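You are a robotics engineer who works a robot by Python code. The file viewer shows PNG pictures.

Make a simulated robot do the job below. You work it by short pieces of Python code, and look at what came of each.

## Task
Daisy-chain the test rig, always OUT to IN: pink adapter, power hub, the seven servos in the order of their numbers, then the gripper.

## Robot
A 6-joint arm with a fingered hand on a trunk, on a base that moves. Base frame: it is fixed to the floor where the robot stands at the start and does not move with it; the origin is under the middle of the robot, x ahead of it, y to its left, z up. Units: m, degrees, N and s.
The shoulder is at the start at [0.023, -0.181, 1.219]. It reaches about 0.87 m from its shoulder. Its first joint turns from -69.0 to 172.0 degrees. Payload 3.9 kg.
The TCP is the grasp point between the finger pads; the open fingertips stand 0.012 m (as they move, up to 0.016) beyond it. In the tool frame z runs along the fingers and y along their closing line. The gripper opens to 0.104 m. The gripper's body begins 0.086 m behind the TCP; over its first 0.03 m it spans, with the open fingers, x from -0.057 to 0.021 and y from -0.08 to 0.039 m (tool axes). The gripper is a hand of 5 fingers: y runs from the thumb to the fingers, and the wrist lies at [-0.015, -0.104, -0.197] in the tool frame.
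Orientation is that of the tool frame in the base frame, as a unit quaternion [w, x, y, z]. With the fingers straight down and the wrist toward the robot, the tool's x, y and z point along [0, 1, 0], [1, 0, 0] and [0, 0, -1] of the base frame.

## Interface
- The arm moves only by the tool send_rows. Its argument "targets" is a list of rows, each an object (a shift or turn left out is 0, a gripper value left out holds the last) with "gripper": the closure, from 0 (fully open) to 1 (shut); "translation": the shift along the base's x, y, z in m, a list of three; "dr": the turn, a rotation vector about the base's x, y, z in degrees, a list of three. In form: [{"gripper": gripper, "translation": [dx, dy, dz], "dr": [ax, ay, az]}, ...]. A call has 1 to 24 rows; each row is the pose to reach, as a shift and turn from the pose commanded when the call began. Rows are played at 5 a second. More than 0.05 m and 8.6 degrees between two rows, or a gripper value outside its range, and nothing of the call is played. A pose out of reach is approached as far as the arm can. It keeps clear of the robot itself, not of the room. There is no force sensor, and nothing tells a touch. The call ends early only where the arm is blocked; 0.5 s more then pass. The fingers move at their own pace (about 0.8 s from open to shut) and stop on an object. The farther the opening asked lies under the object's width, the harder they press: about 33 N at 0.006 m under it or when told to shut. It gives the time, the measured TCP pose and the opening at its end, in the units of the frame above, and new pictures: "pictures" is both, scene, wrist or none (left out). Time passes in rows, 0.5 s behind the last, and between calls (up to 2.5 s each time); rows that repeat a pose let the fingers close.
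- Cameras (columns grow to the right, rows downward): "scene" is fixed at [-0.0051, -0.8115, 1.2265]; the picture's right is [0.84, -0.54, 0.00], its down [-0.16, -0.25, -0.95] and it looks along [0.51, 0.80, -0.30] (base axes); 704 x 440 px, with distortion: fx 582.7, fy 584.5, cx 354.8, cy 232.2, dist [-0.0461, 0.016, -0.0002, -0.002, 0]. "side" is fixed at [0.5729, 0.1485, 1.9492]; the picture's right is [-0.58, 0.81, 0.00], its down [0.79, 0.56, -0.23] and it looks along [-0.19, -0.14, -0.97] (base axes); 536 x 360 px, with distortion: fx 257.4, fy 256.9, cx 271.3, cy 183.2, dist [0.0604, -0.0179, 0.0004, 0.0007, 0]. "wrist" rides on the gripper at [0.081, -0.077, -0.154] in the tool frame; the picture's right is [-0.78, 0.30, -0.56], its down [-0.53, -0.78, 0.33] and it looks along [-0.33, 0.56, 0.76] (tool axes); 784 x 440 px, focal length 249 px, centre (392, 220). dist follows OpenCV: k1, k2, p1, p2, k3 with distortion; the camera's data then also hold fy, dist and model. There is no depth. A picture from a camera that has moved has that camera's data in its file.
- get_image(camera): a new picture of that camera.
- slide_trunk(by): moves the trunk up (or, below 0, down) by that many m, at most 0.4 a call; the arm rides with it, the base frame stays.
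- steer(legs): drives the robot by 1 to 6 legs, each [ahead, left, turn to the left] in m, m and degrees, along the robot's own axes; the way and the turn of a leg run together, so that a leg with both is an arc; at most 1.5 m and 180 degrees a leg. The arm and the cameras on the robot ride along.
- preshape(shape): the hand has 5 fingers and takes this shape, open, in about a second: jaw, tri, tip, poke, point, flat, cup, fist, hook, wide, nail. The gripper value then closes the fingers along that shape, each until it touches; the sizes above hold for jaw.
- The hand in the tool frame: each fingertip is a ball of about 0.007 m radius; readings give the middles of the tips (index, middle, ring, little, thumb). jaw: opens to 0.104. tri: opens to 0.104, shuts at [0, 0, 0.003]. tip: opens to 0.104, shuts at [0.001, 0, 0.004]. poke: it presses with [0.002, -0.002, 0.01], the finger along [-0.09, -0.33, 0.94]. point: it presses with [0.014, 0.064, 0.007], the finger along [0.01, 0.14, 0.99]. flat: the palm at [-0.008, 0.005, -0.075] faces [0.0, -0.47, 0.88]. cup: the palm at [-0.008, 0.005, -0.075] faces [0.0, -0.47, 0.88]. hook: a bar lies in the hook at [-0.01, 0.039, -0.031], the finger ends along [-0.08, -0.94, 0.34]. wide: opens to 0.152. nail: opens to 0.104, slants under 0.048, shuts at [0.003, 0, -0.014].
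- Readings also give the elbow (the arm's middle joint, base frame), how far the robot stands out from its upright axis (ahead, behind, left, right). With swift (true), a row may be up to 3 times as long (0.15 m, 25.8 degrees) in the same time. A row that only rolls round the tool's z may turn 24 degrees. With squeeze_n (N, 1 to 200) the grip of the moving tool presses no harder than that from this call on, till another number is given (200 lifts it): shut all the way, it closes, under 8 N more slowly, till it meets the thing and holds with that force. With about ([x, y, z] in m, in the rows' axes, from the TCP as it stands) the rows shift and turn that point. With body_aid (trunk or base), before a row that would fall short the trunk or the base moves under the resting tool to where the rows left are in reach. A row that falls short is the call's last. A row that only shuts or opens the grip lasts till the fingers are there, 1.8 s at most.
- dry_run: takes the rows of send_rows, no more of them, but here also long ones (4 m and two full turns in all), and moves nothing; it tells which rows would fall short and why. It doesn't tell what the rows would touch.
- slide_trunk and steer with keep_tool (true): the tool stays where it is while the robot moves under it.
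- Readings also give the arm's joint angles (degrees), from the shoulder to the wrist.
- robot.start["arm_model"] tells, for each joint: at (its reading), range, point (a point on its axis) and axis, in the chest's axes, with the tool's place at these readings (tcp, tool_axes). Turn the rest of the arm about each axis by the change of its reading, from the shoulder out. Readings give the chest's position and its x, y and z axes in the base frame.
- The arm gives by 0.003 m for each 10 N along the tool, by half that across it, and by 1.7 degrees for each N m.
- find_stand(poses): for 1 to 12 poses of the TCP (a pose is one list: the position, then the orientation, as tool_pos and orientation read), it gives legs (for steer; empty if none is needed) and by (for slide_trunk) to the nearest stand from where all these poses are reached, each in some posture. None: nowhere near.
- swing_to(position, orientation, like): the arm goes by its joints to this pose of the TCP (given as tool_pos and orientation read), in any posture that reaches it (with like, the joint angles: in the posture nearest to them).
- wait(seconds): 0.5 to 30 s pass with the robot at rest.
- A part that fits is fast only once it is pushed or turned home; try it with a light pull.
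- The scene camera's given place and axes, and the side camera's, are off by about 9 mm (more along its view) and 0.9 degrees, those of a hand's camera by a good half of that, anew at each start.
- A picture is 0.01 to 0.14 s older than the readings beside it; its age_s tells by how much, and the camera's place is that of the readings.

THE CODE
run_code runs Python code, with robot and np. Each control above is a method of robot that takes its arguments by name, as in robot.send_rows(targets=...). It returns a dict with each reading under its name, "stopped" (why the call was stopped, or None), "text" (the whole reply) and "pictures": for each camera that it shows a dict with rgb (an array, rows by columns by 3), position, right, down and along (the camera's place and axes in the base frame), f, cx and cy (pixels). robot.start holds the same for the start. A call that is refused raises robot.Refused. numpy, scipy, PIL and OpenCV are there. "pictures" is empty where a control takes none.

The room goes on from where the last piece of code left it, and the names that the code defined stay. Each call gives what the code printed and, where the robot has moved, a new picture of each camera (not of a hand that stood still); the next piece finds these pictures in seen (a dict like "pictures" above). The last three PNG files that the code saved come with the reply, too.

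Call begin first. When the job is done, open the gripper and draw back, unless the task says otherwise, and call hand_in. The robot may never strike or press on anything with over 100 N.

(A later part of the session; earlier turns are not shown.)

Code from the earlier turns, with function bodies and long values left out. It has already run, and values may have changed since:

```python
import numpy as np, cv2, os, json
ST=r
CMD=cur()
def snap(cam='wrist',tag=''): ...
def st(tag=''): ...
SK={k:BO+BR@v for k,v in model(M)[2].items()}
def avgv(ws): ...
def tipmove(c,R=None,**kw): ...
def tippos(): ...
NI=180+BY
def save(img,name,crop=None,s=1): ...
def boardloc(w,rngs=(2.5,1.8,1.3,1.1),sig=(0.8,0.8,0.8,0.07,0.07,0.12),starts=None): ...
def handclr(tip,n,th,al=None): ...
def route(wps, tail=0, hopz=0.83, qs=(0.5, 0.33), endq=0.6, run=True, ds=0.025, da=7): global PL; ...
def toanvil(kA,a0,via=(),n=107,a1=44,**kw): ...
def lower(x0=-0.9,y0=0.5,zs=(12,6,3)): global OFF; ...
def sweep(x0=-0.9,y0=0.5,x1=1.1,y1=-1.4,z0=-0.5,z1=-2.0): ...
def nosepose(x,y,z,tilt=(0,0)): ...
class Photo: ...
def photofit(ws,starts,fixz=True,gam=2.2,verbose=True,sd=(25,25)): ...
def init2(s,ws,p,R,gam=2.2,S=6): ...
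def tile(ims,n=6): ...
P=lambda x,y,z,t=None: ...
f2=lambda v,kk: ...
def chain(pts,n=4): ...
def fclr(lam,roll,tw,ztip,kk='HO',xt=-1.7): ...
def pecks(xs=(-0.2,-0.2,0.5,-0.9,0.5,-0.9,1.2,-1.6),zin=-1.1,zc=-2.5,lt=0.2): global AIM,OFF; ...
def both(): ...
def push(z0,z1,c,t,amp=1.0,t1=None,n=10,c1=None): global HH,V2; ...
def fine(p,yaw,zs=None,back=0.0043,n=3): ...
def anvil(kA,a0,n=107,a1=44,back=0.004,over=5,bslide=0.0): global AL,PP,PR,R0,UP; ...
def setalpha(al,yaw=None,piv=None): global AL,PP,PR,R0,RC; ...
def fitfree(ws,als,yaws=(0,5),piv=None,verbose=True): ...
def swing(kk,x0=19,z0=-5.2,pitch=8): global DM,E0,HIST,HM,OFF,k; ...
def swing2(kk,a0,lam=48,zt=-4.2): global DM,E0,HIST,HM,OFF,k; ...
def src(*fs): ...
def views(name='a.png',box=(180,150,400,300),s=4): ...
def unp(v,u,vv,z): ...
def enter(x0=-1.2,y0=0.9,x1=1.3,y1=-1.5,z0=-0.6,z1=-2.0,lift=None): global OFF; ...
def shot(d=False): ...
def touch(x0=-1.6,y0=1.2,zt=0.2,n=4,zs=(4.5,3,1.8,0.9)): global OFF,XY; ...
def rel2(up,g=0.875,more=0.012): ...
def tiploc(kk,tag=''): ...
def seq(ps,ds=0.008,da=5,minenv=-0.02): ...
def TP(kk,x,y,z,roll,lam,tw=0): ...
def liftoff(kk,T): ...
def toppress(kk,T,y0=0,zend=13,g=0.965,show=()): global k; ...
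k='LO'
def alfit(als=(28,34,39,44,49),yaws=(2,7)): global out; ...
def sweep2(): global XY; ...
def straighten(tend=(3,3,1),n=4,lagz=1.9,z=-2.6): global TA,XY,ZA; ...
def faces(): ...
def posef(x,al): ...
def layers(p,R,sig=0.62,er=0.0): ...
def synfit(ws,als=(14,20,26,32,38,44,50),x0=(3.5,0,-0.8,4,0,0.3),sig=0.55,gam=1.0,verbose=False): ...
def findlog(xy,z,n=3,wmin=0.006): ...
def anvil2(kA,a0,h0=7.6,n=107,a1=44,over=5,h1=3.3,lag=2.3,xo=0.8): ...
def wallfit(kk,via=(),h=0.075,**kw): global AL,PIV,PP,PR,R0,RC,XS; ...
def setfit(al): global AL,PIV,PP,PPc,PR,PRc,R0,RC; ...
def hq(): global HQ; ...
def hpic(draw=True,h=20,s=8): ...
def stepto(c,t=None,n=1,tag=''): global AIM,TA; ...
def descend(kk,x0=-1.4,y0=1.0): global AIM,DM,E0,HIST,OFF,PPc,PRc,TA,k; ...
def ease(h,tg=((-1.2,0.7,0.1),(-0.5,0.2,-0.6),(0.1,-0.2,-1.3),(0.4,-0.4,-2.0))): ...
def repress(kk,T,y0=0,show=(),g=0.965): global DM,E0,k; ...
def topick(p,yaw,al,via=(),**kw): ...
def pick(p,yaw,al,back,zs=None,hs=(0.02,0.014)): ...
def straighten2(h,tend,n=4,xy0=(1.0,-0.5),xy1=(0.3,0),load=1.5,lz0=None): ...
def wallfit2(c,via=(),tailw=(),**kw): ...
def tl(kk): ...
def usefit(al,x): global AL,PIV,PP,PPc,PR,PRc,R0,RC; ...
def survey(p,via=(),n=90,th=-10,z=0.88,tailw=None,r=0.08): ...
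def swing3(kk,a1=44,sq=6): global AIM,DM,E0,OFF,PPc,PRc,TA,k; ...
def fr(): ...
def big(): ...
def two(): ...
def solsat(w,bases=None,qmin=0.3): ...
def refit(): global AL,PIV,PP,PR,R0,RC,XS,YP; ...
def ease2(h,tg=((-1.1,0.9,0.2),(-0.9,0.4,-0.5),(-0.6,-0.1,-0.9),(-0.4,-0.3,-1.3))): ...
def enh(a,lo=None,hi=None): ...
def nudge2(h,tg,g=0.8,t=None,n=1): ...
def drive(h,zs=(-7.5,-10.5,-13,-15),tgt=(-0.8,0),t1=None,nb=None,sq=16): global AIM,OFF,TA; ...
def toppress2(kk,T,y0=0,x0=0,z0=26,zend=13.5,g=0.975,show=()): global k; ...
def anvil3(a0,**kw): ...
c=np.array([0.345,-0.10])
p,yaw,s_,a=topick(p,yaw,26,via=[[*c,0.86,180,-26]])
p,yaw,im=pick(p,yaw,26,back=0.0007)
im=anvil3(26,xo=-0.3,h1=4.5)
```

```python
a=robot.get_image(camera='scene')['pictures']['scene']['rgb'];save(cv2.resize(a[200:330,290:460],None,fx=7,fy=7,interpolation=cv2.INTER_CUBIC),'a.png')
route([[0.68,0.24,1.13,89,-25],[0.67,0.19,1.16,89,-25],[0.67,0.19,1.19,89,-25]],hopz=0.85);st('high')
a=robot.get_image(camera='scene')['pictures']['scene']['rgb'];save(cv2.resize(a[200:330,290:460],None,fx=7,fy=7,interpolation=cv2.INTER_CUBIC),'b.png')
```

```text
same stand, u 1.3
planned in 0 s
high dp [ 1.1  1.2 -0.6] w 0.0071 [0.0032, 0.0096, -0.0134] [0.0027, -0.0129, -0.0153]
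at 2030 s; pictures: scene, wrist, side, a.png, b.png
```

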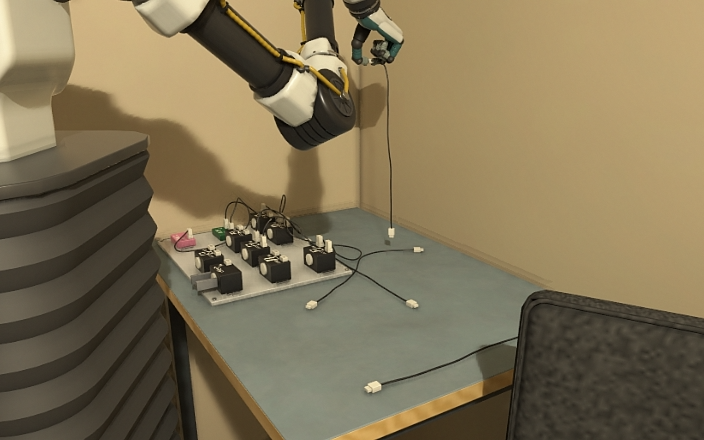

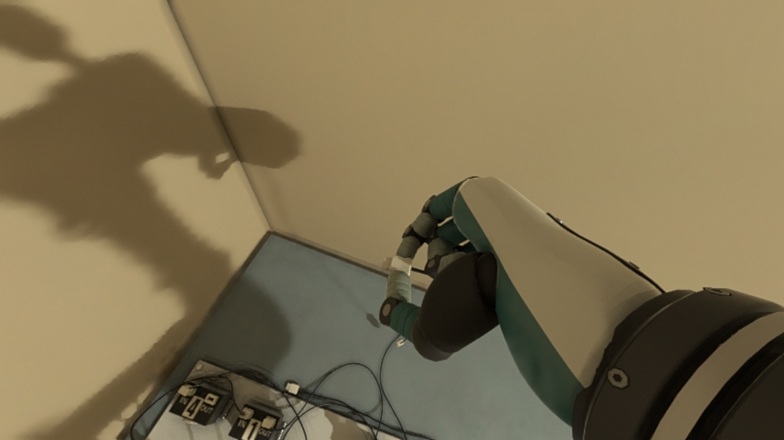

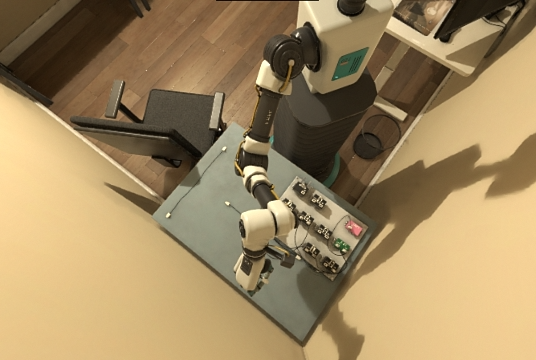

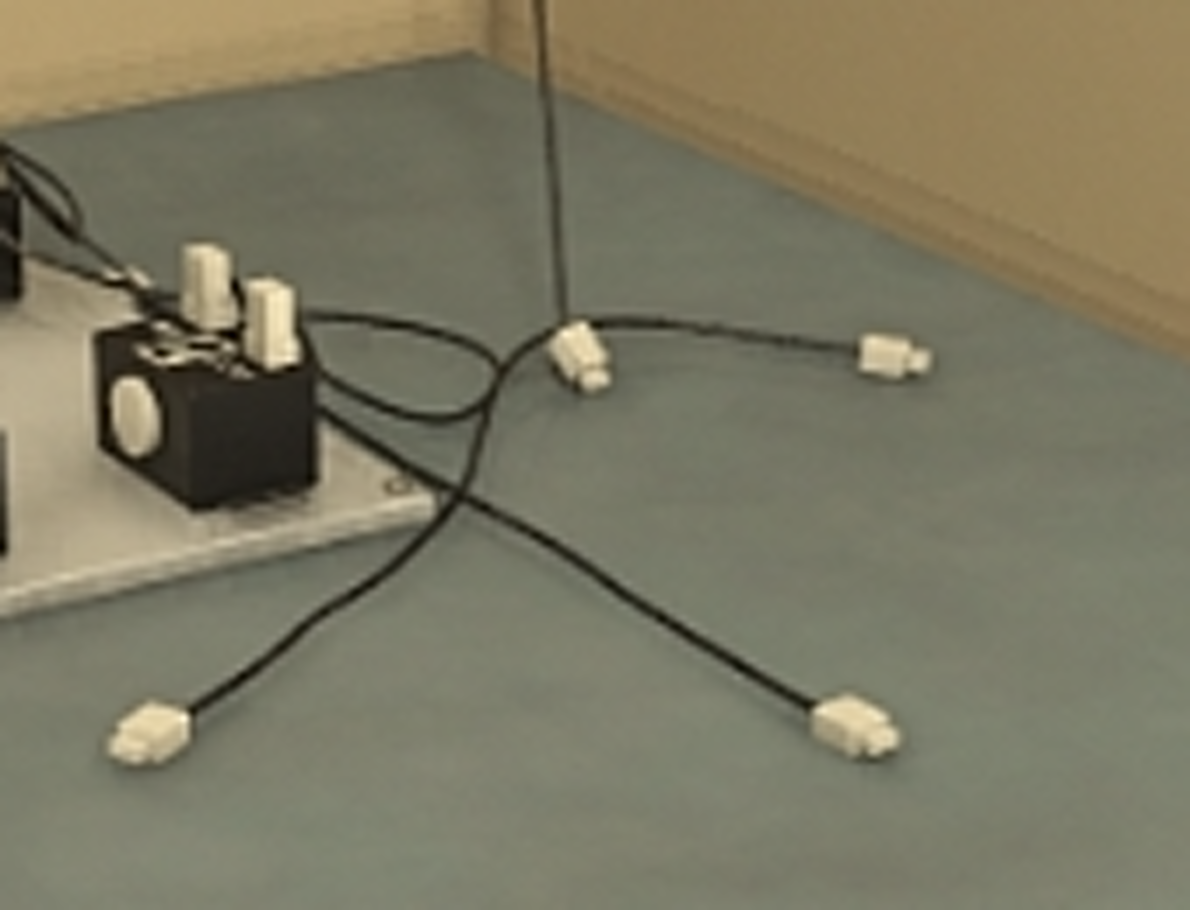

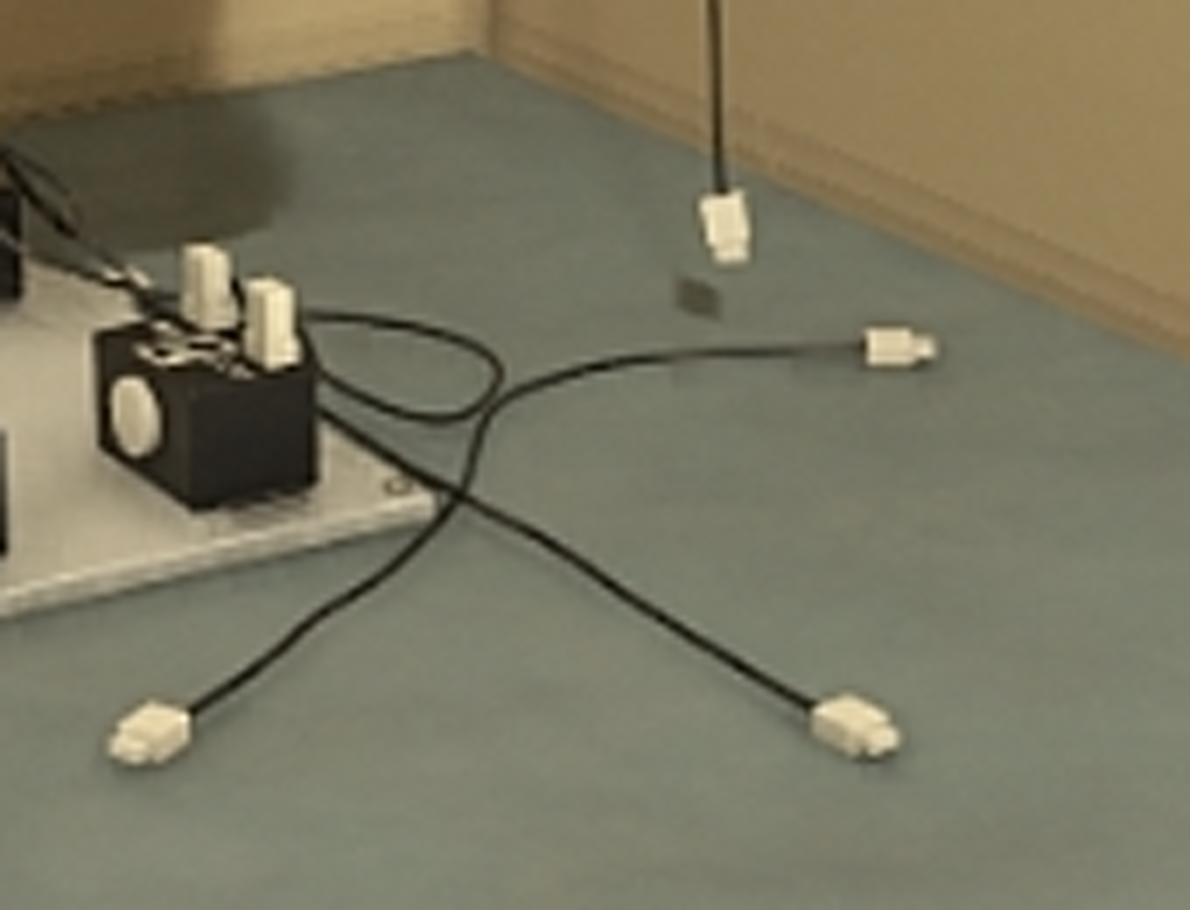

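```python
route([[0.68,0.325,1.19,89,-25]],hopz=0.85);robot.wait(seconds=2.0)
R=CMD[1];t0=tippos()
for d in ([0,0,-0.018],[-0.006,-0.006,-0.03],[-0.02,-0.02,-0.042],[-0.05,-0.05,-0.06],[-0.09,-0.08,-0.11],[-0.12,-0.10,-0.17]):
    tipmove(t0+d,R,ds=0.008)
a=robot.get_image(camera='scene')['pictures']['scene']['rgb'];save(cv2.resize(a[170:300,270:440],None,fx=7,fy=7,interpolation=cv2.INTER_CUBIC),'b.png')
```

```text
same stand, u 1.29
planned in 0 s
at 2046 s; pictures: scene, wrist, side, b.png
```

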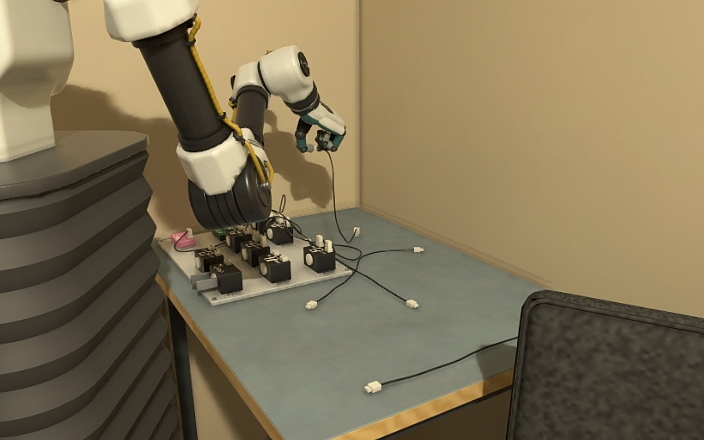

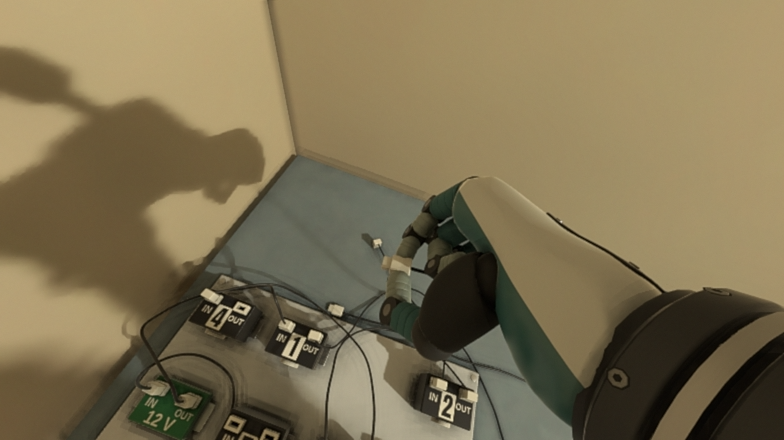

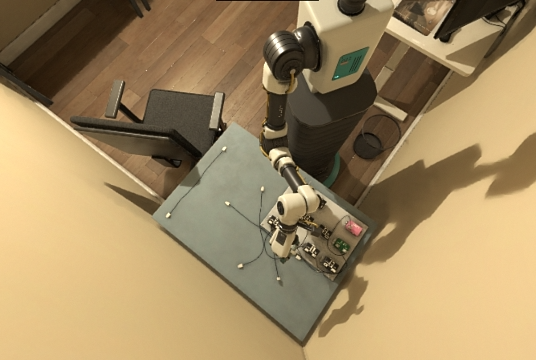

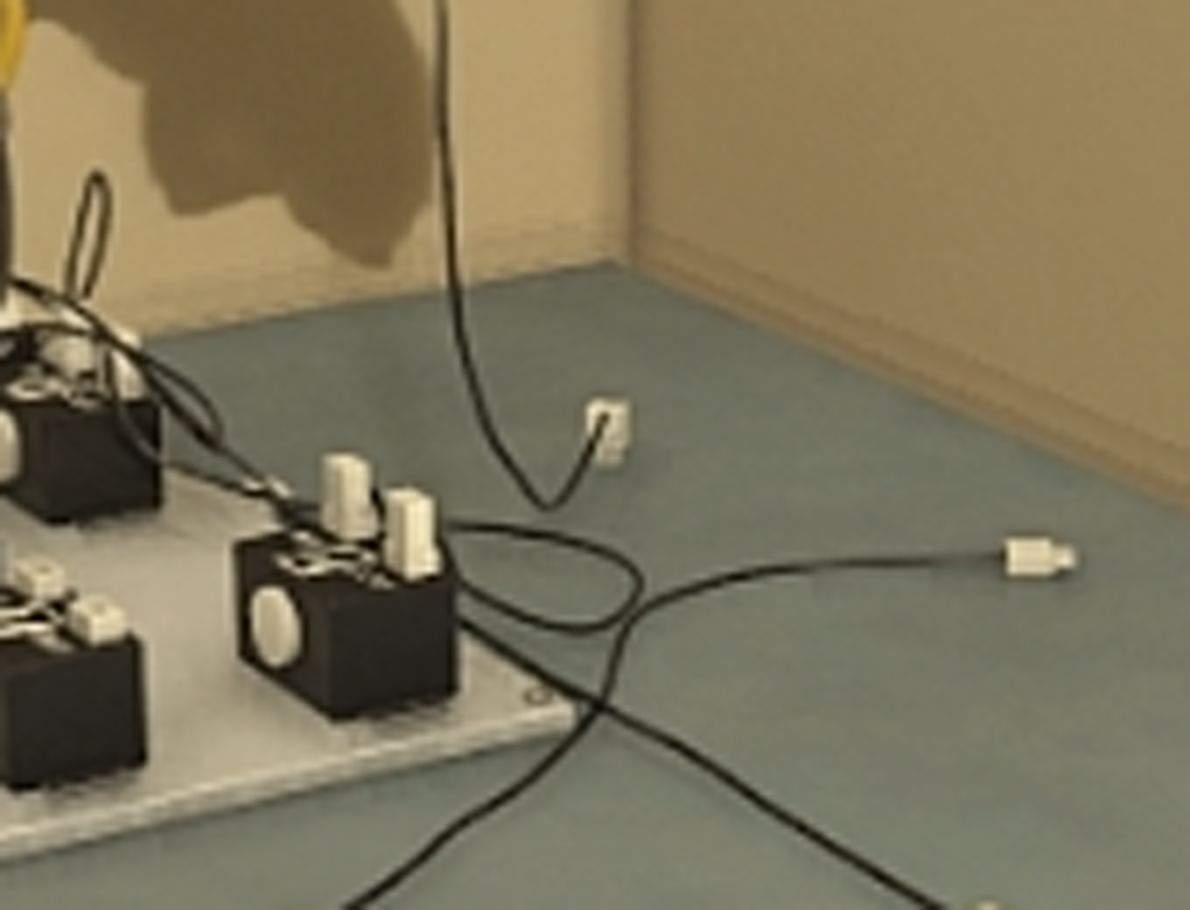

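```python
route([[0.46,0.115,1.0,100,-25]],hopz=0.85);st('drawn')
a=robot.get_image(camera='scene')['pictures']['scene']['rgb'];save(cv2.resize(a[170:300,270:440],None,fx=7,fy=7,interpolation=cv2.INTER_CUBIC),'b.png')
```

```text
base [-0.01 -0.02 55.6   1.33] poses 0 2 u 1.28 [ 14.  14. 108.  -6. -83.  65.] [  2.  18. 120.  -1. -83.  67.]
base [-0.06 -0.05 53.77  1.33] poses 2 5 u 1.3 [ 15.  15. 105.  -1. -79.  60.] [ -3.  24. 123.   7. -77.  64.]
planned in 6 s
hop to [-0.062 -0.057 54.2    1.331] want [-0.064 -0.054 53.769  1.331] u 0.94 tool moved [ 1.4  1.3 -1.1] q [ 16.  13. 104.  -3. -79.  60.]
drawn dp [-2.7 -1.7  0.7] w 0.0072 [0.0032, 0.0096, -0.0134] [0.0027, -0.0131, -0.0144]
at 2053 s; pictures: scene, wrist, side, b.png
```

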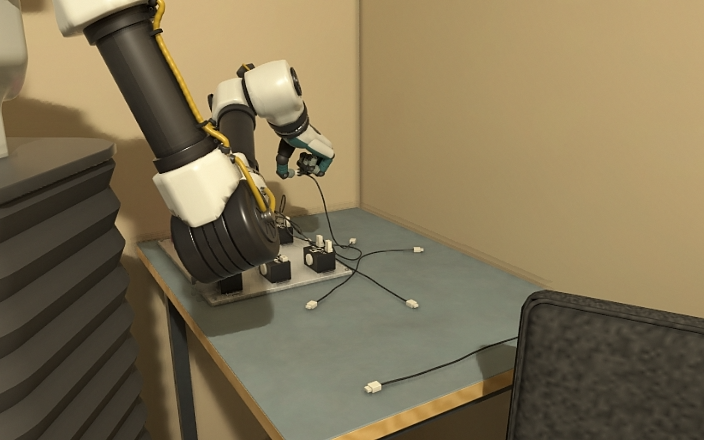

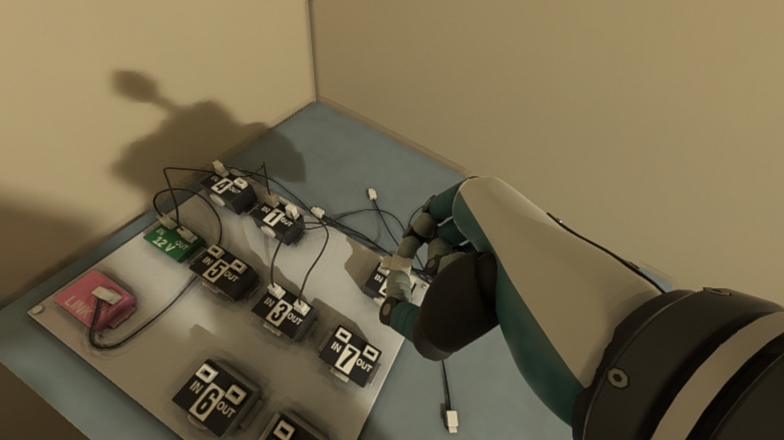

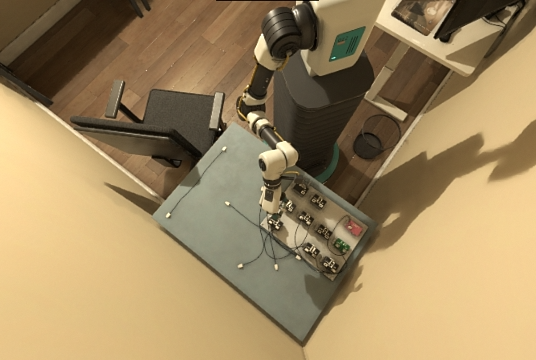

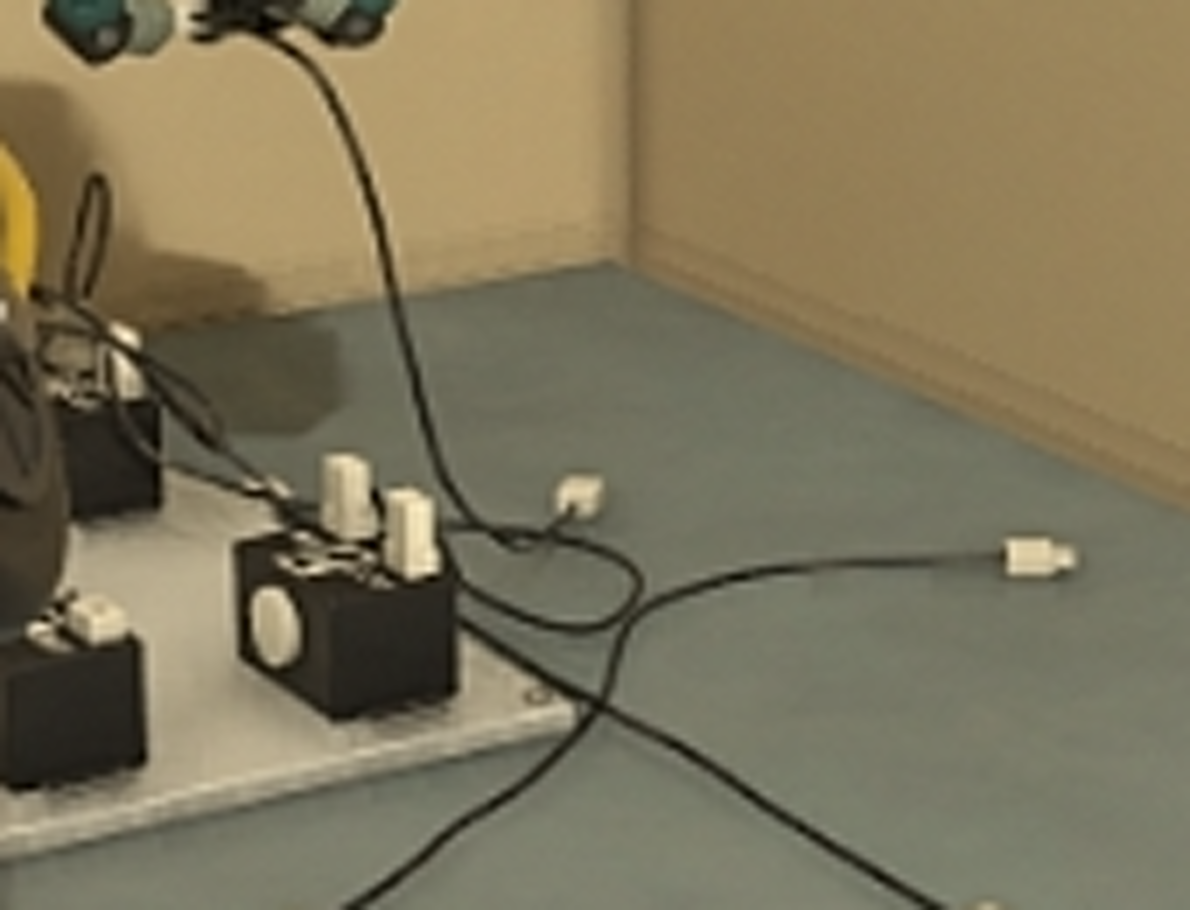

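```python
ZP=0.0
im=wallfit2((0.49,0.24,0.965),via=[[0.48,0.16,0.98,140,5]],tailw=tl('5I'));save(im,'a.png')
```

```text
base [-0.06 -0.06 54.2   1.33] poses 0 4 u 1.3 [ -3.  23. 122.   7. -77.  63.] [ 12.  16. 110.   8. -85.  16.]
base [-0.25 -0.1  67.73  1.25] poses 4 21 u 1.29 [ 23.  53.  85.  39. -74.  22.] [ 33.  16.  59.  -9. -37. -35.]
planned in 6 s
hop to [-0.245 -0.096 67.3    1.25 ] want [-0.246 -0.095 67.729  1.25 ] u 0.94 tool moved [ 3.5 -3.8  1.5] q [ 23.  53.  87.  39. -74.  22.]
hover dp [-2.4 -0.7 -0.2] w 0.0072 [0.0032, 0.0096, -0.0134] [0.0027, -0.0131, -0.0144]
26:334 32:291 38:293 44:293 50:320 56:386 | alpha 34.7 x [0.8 0.7 0.2 5.7 5.7 1.1]
YP 1.7500000000000007
at 2066 s; pictures: scene, wrist, side, a.png
```

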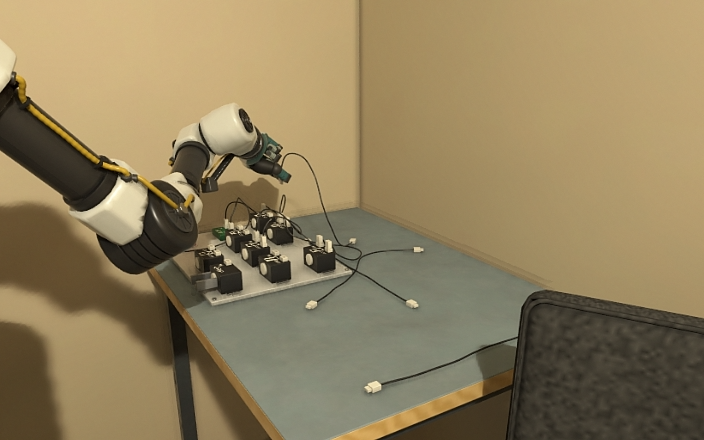

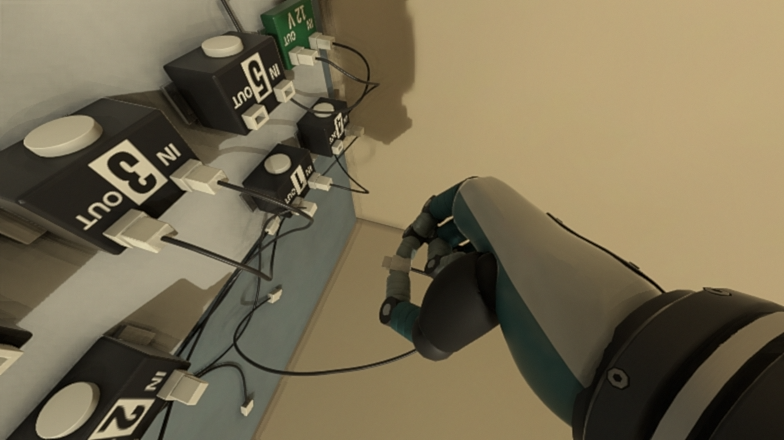

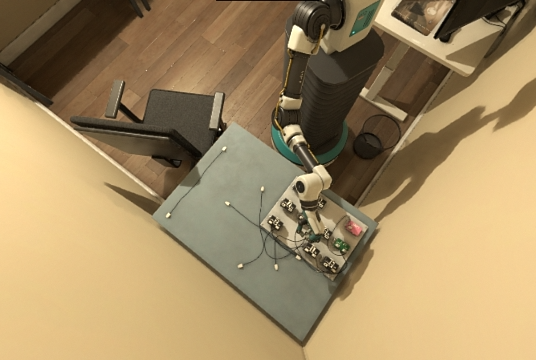

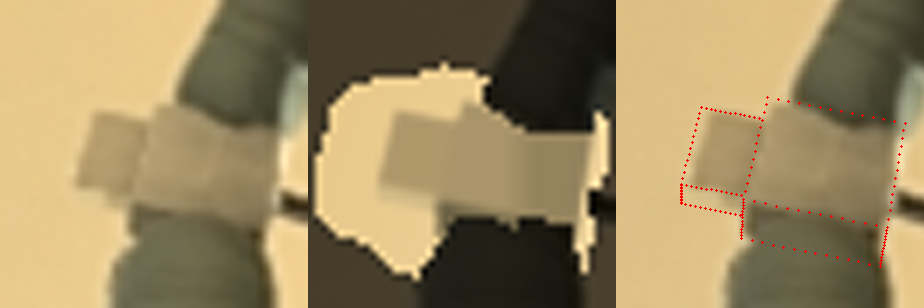

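```python
usefit(37,[0.8,0.8,0.2,5.0,3.5,1.0])
for lam in (46,50,53,56): print(lam,[np.round(handclr(SK[q]+[0,0,0.009],NI,lam,0),4) for q in ('5I','5O','4O','6I','6O','7I','7O','GI')])
route([[0.45,0.30,0.94,NI,42]]+tl('5I'),tail=2,hopz=0.86);st('over')
w=snap();save(cv2.resize(w['rgb'][130:400,260:530].astype(np.uint8),None,fx=3.5,fy=3.5,interpolation=cv2.INTER_CUBIC),'b.png')
```

```text
46 [array([ 0.0065, 11.    ]), array([ 0.0044, 11.    ]), array([ 0.0001, 10.    ]), array([ 0.0065, 11.    ]), array([ 0.0084, 11.    ]), array([ 0.0065, 11.    ]), array([ 0.0103, 10.    ]), array([ 0.0064, 11.    ])]
50 [array([ 0.0057, 11.    ]), array([ 0.0047, 11.    ]), array([ 0.001, 10.   ]), array([ 0.0057, 11.    ]), array([ 0.0077, 11.    ]), array([ 0.0057, 11.    ]), array([ 0.0092, 10.    ]), array([ 0.0056, 11.    ])]
53 [array([ 0.0051, 11.    ]), array([ 0.005, 11.   ]), array([ 0.0017, 10.    ]), array([ 0.0051, 11.    ]), array([ 0.0072, 11.    ]), array([ 0.0051, 11.    ]), array([ 0.0083, 10.    ]), array([ 0.005, 11.   ])]
56 [array([ 0.0045, 11.    ]), array([ 0.0052, 11.    ]), array([ 0.0024, 10.    ]), array([ 0.0045, 11.    ]), array([ 0.0066, 11.    ]), array([ 0.0045, 11.    ]), array([ 0.0074, 10.    ]), array([ 0.0044, 11.    ])]
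same stand, u 1.3
planned in 0 s
over dp [-1.7 -0.4 -0.9] w 0.0072 [0.0032, 0.0096, -0.0134] [0.0027, -0.0131, -0.0144]
at 2069 s; pictures: scene, wrist, side, b.png
```

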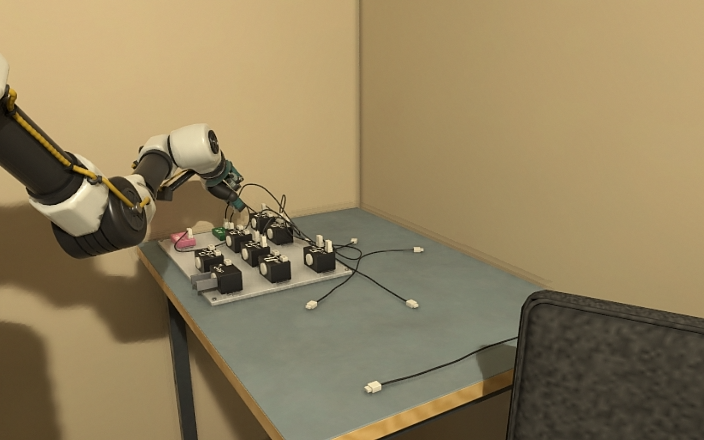

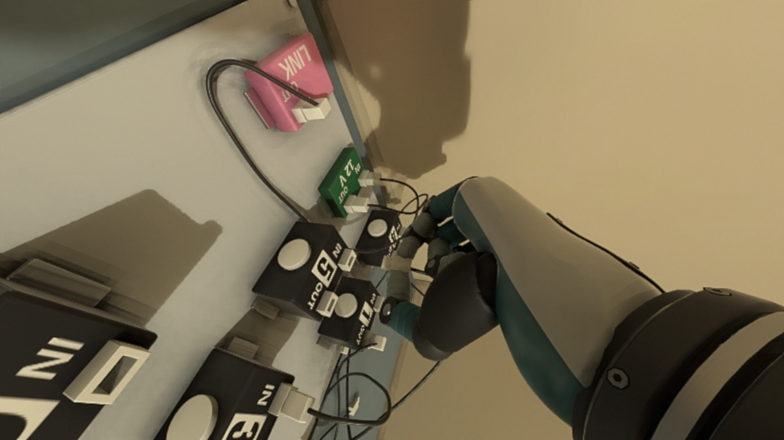

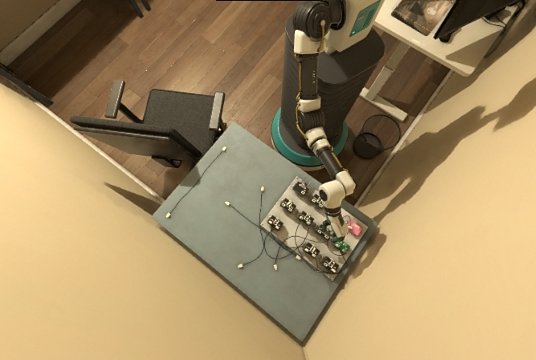

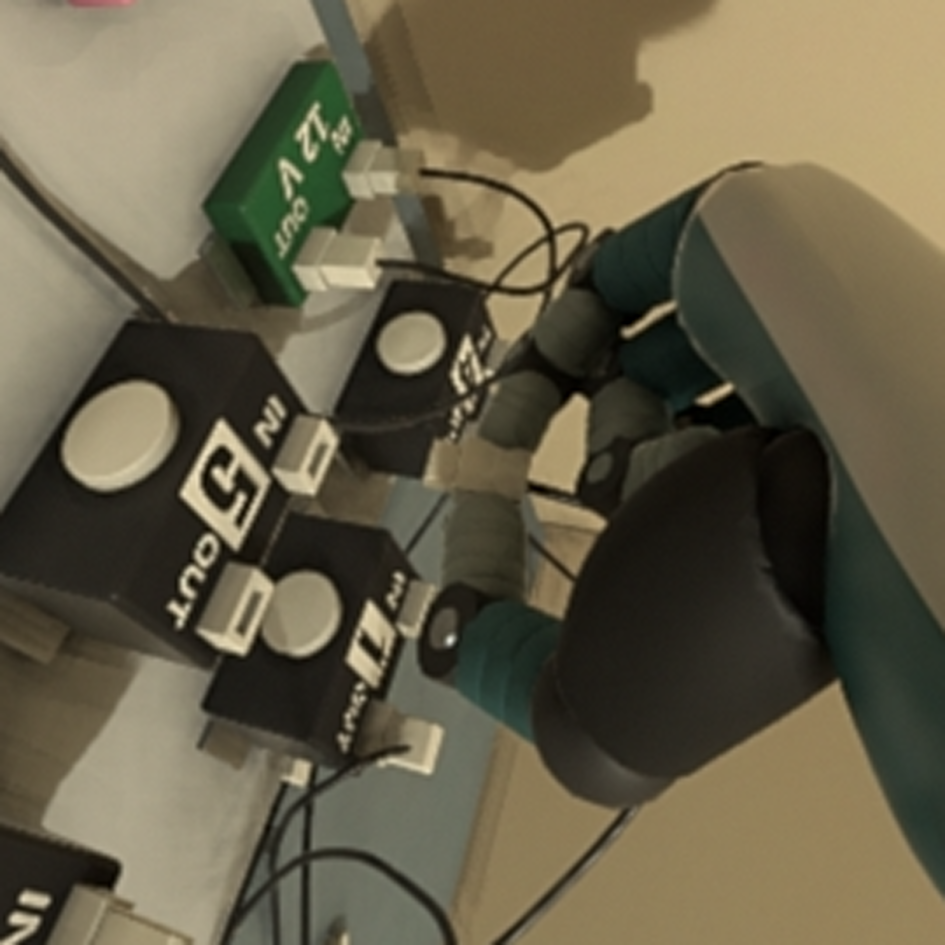

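```python
TI=(6,18,0);h=descend('5I',x0=-1.5,y0=1.0);a=big()
h,im=ease2(h,tg=((-1.5,0.9,0.3),(-1.3,0.6,-0.5)));save(np.hstack([a,im]),'a.png')
```

```text
loc e [-0.9 -2.1 -1.1] d [ 0.7 -2.3  0.1  0.  -0.   0. ] (42, 51, array([0.26, 0.11, 0.18, 0.1 , 0.1 , 0.07]))
 aim [-1.5  1.   9. ] hand [-1.73  1.93  8.37] lag [-0.2  0.9 -0.7] 35 0.0072
 aim [-1.3  0.3  6.2] hand [-2.69  1.14  5.22] lag [-1.4  0.9 -1.1] 32 0.0072
 aim [-0.4  0.1  4.3] hand [-1.69  1.1   4.27] lag [-1.3  0.9 -0.1] 32 0.0072
 aim [-0.2  0.1  1.9] hand [-0.5   0.84  1.58] lag [-0.3  0.8 -0.4] 26 0.0072
 aim [-0.9  0.2  2. ] hand [-0.69  0.77  1.74] lag [ 0.2  0.6 -0.4] 29 0.0072
 aim [-1.5  0.3  2. ] hand [-2.24  0.72  1.82] lag [-0.7  0.4 -0.3] 27 0.0072
 aim [-1.   0.5  1.9] hand [-1.35  0.87  1.89] lag [-0.4  0.3 -0.1] 27 0.0072
 aim [-1.1  0.6  0.3] hand [-2.23  1.96  0.07] lag [-1.1  1.4 -0.4] 22 0.0072
 aim [-0.6 -0.2 -0.4] hand [-1.02  0.28 -0.69] lag [-0.4  0.4 -0.4] 20 0.0073
at 2076 s; pictures: scene, wrist, side, a.png
```

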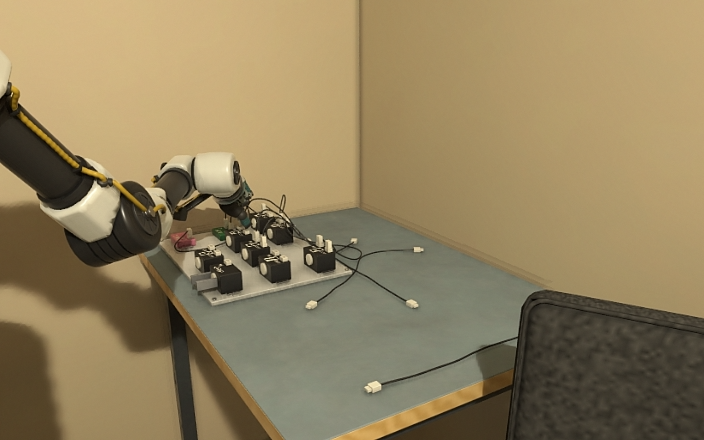

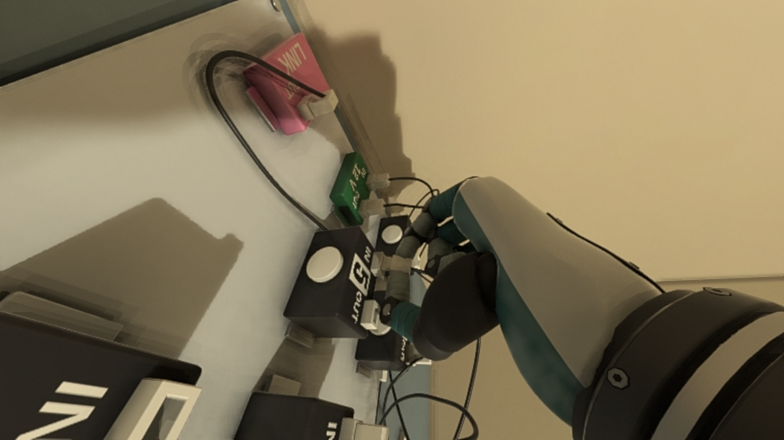

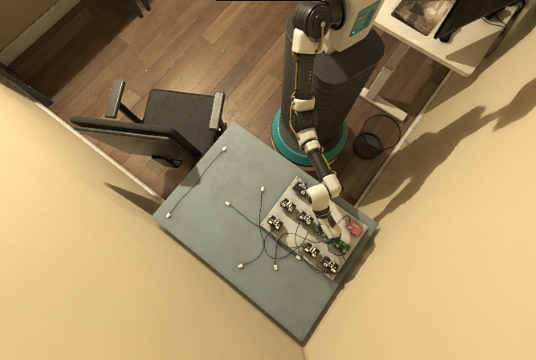

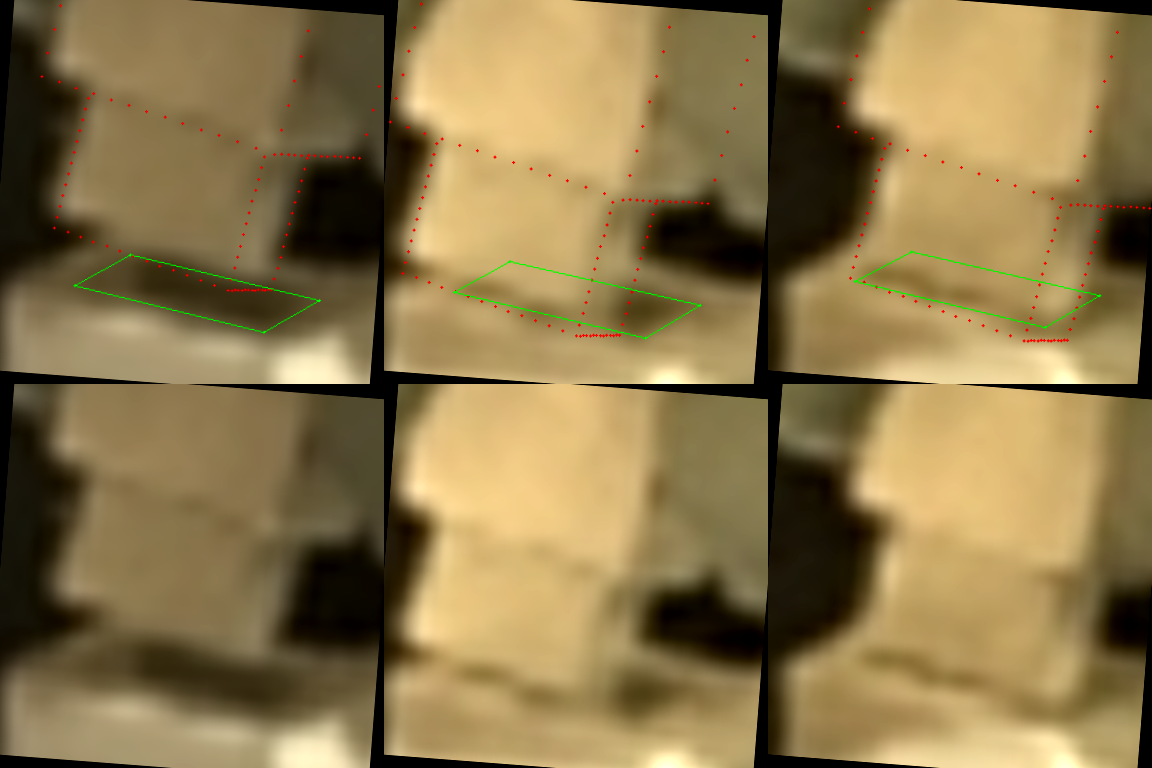

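```python
def standup(h,steps,tg,g=0.6):
    ims=[]
    for t_,dz in steps:
        h=stepto(AIM+np.r_[g*np.clip(np.array(tg)-h[:2],-1,1),dz],t_,n=3 if abs(t_[1]-TA[1])>2 else 1);ims.append(big())
    return h,np.hstack(ims)
h,im=standup(h,(((6,18,0),-1.2),((5,14,0),-0.9),((4,10,0),-0.7),((3,5,0),-0.7)),(-1.2,0.15));save(im,'a.png');save(np.hstack([f2(HQ['v'],'5I'),f2(HQ['v'],'5O')]),'b.png')
```

```text
aim [-0.7 -0.2 -1.6] hand [-0.68  0.37 -0.95] lag [0.1 0.6 0.6] 19 0.0073
 aim [-1.  -0.4 -2.5] hand [-1.03 -0.03 -1.17] lag [0.  0.3 1.3] 21 0.0068
 aim [-1.1 -0.3 -3.2] hand [-1.59 -0.01 -1.42] lag [-0.4  0.3  1.7] 22 0.006
 aim [-0.9 -0.2 -3.9] hand [-1.13  0.35 -2.06] lag [-0.2  0.6  1.8] 21 0.0059
at 2080 s; pictures: scene, wrist, side, a.png, b.png
```

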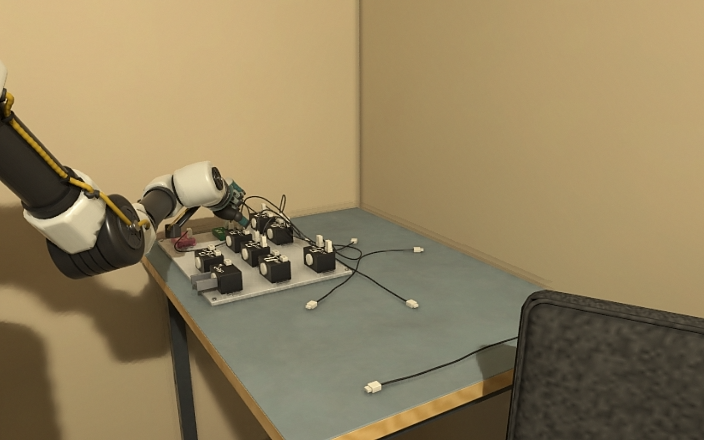

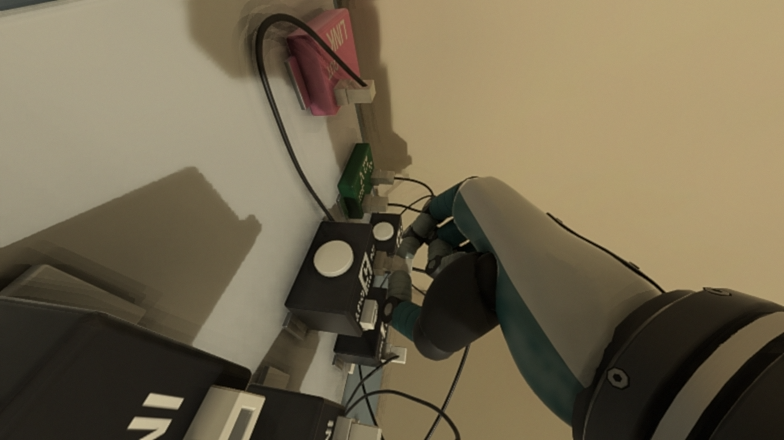

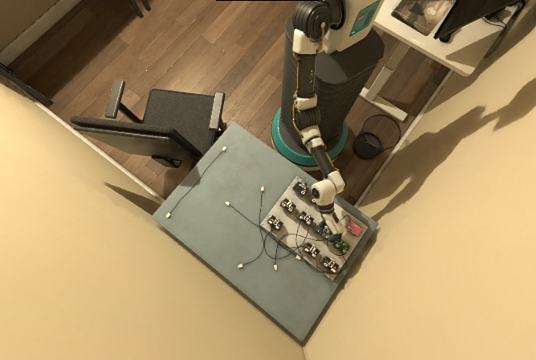

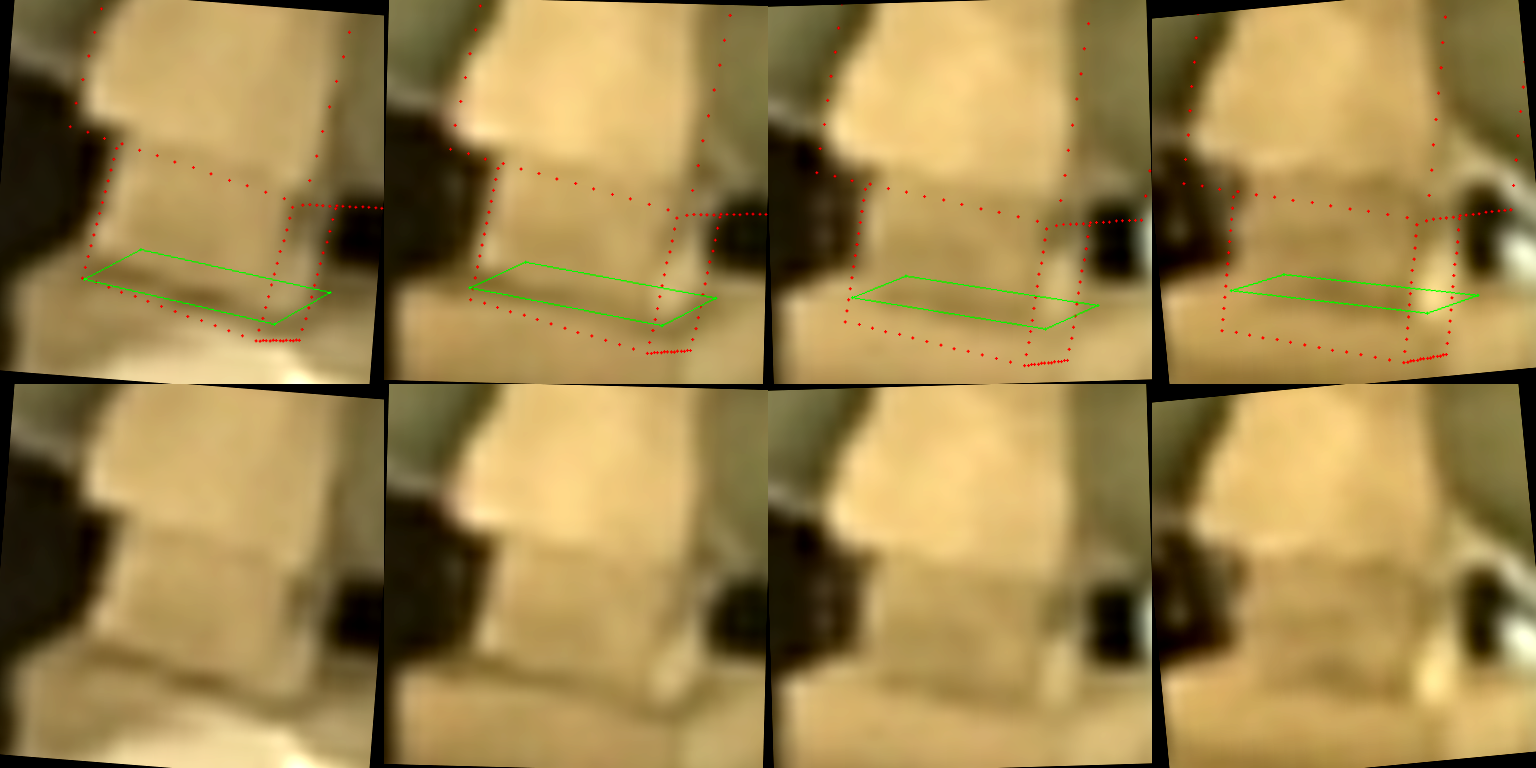

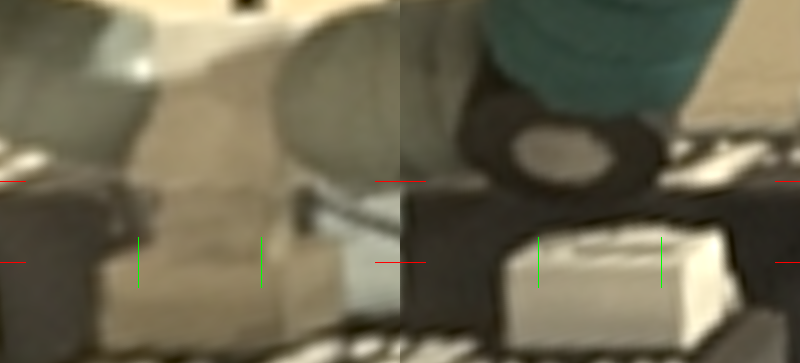

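```python
r,v2=tiploc(k);print(np.round(np.array(ST['fingertips'])[[0,4]],4))
w=avgv([snap() for i in range(6)]);tp,tR,v2,d,info=boardloc(w,rngs=(3,2.2,1.6,1.2));HQ['v']=v2;HQ['tp']=tp;HQ['tR']=tR
save(np.hstack([enh(hpic(True,28,12)),enh(hpic(False,28,12))]),'a.png')
```

```text
lag [-0.2  0.6  1.8] hand [-1.08  0.34 -2.07] (21, 27) [0.4  0.14 0.2 ] 0.0059
  tips [[2.2, 10.0, 12.7], [1.4, -11.7, 11.1]]
[[ 0.0024  0.0094 -0.0127]
 [ 0.0026 -0.0122 -0.0152]]
at 2080 s; pictures: a.png
```

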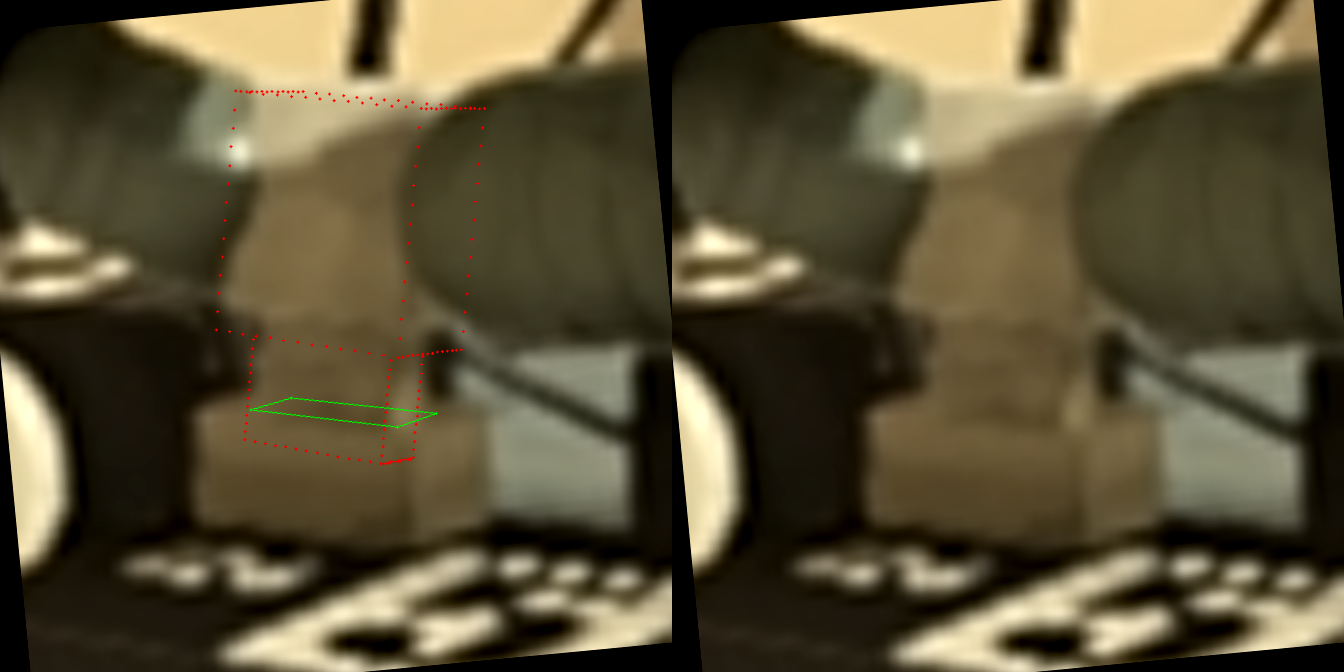

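```python
h,im=drive(h,zs=(-5,-6.5),tgt=(-1.0,0.1),t1=(3,2,0),nb='5O',sq=16);save(im,'a.png')
```

```text
push -5.0 lag [-0.8  1.4  3.6] hand [-1.56  0.95 -1.28] (20, 27) [0.72 0.28 0.25] 0.0052
push -6.5 lag [-1.1  2.   4.6] hand [-1.41  0.82 -1.88] (21, 27) [0.54 0.24 0.21] 0.0052
at 2086 s; pictures: scene, wrist, side, a.png
```

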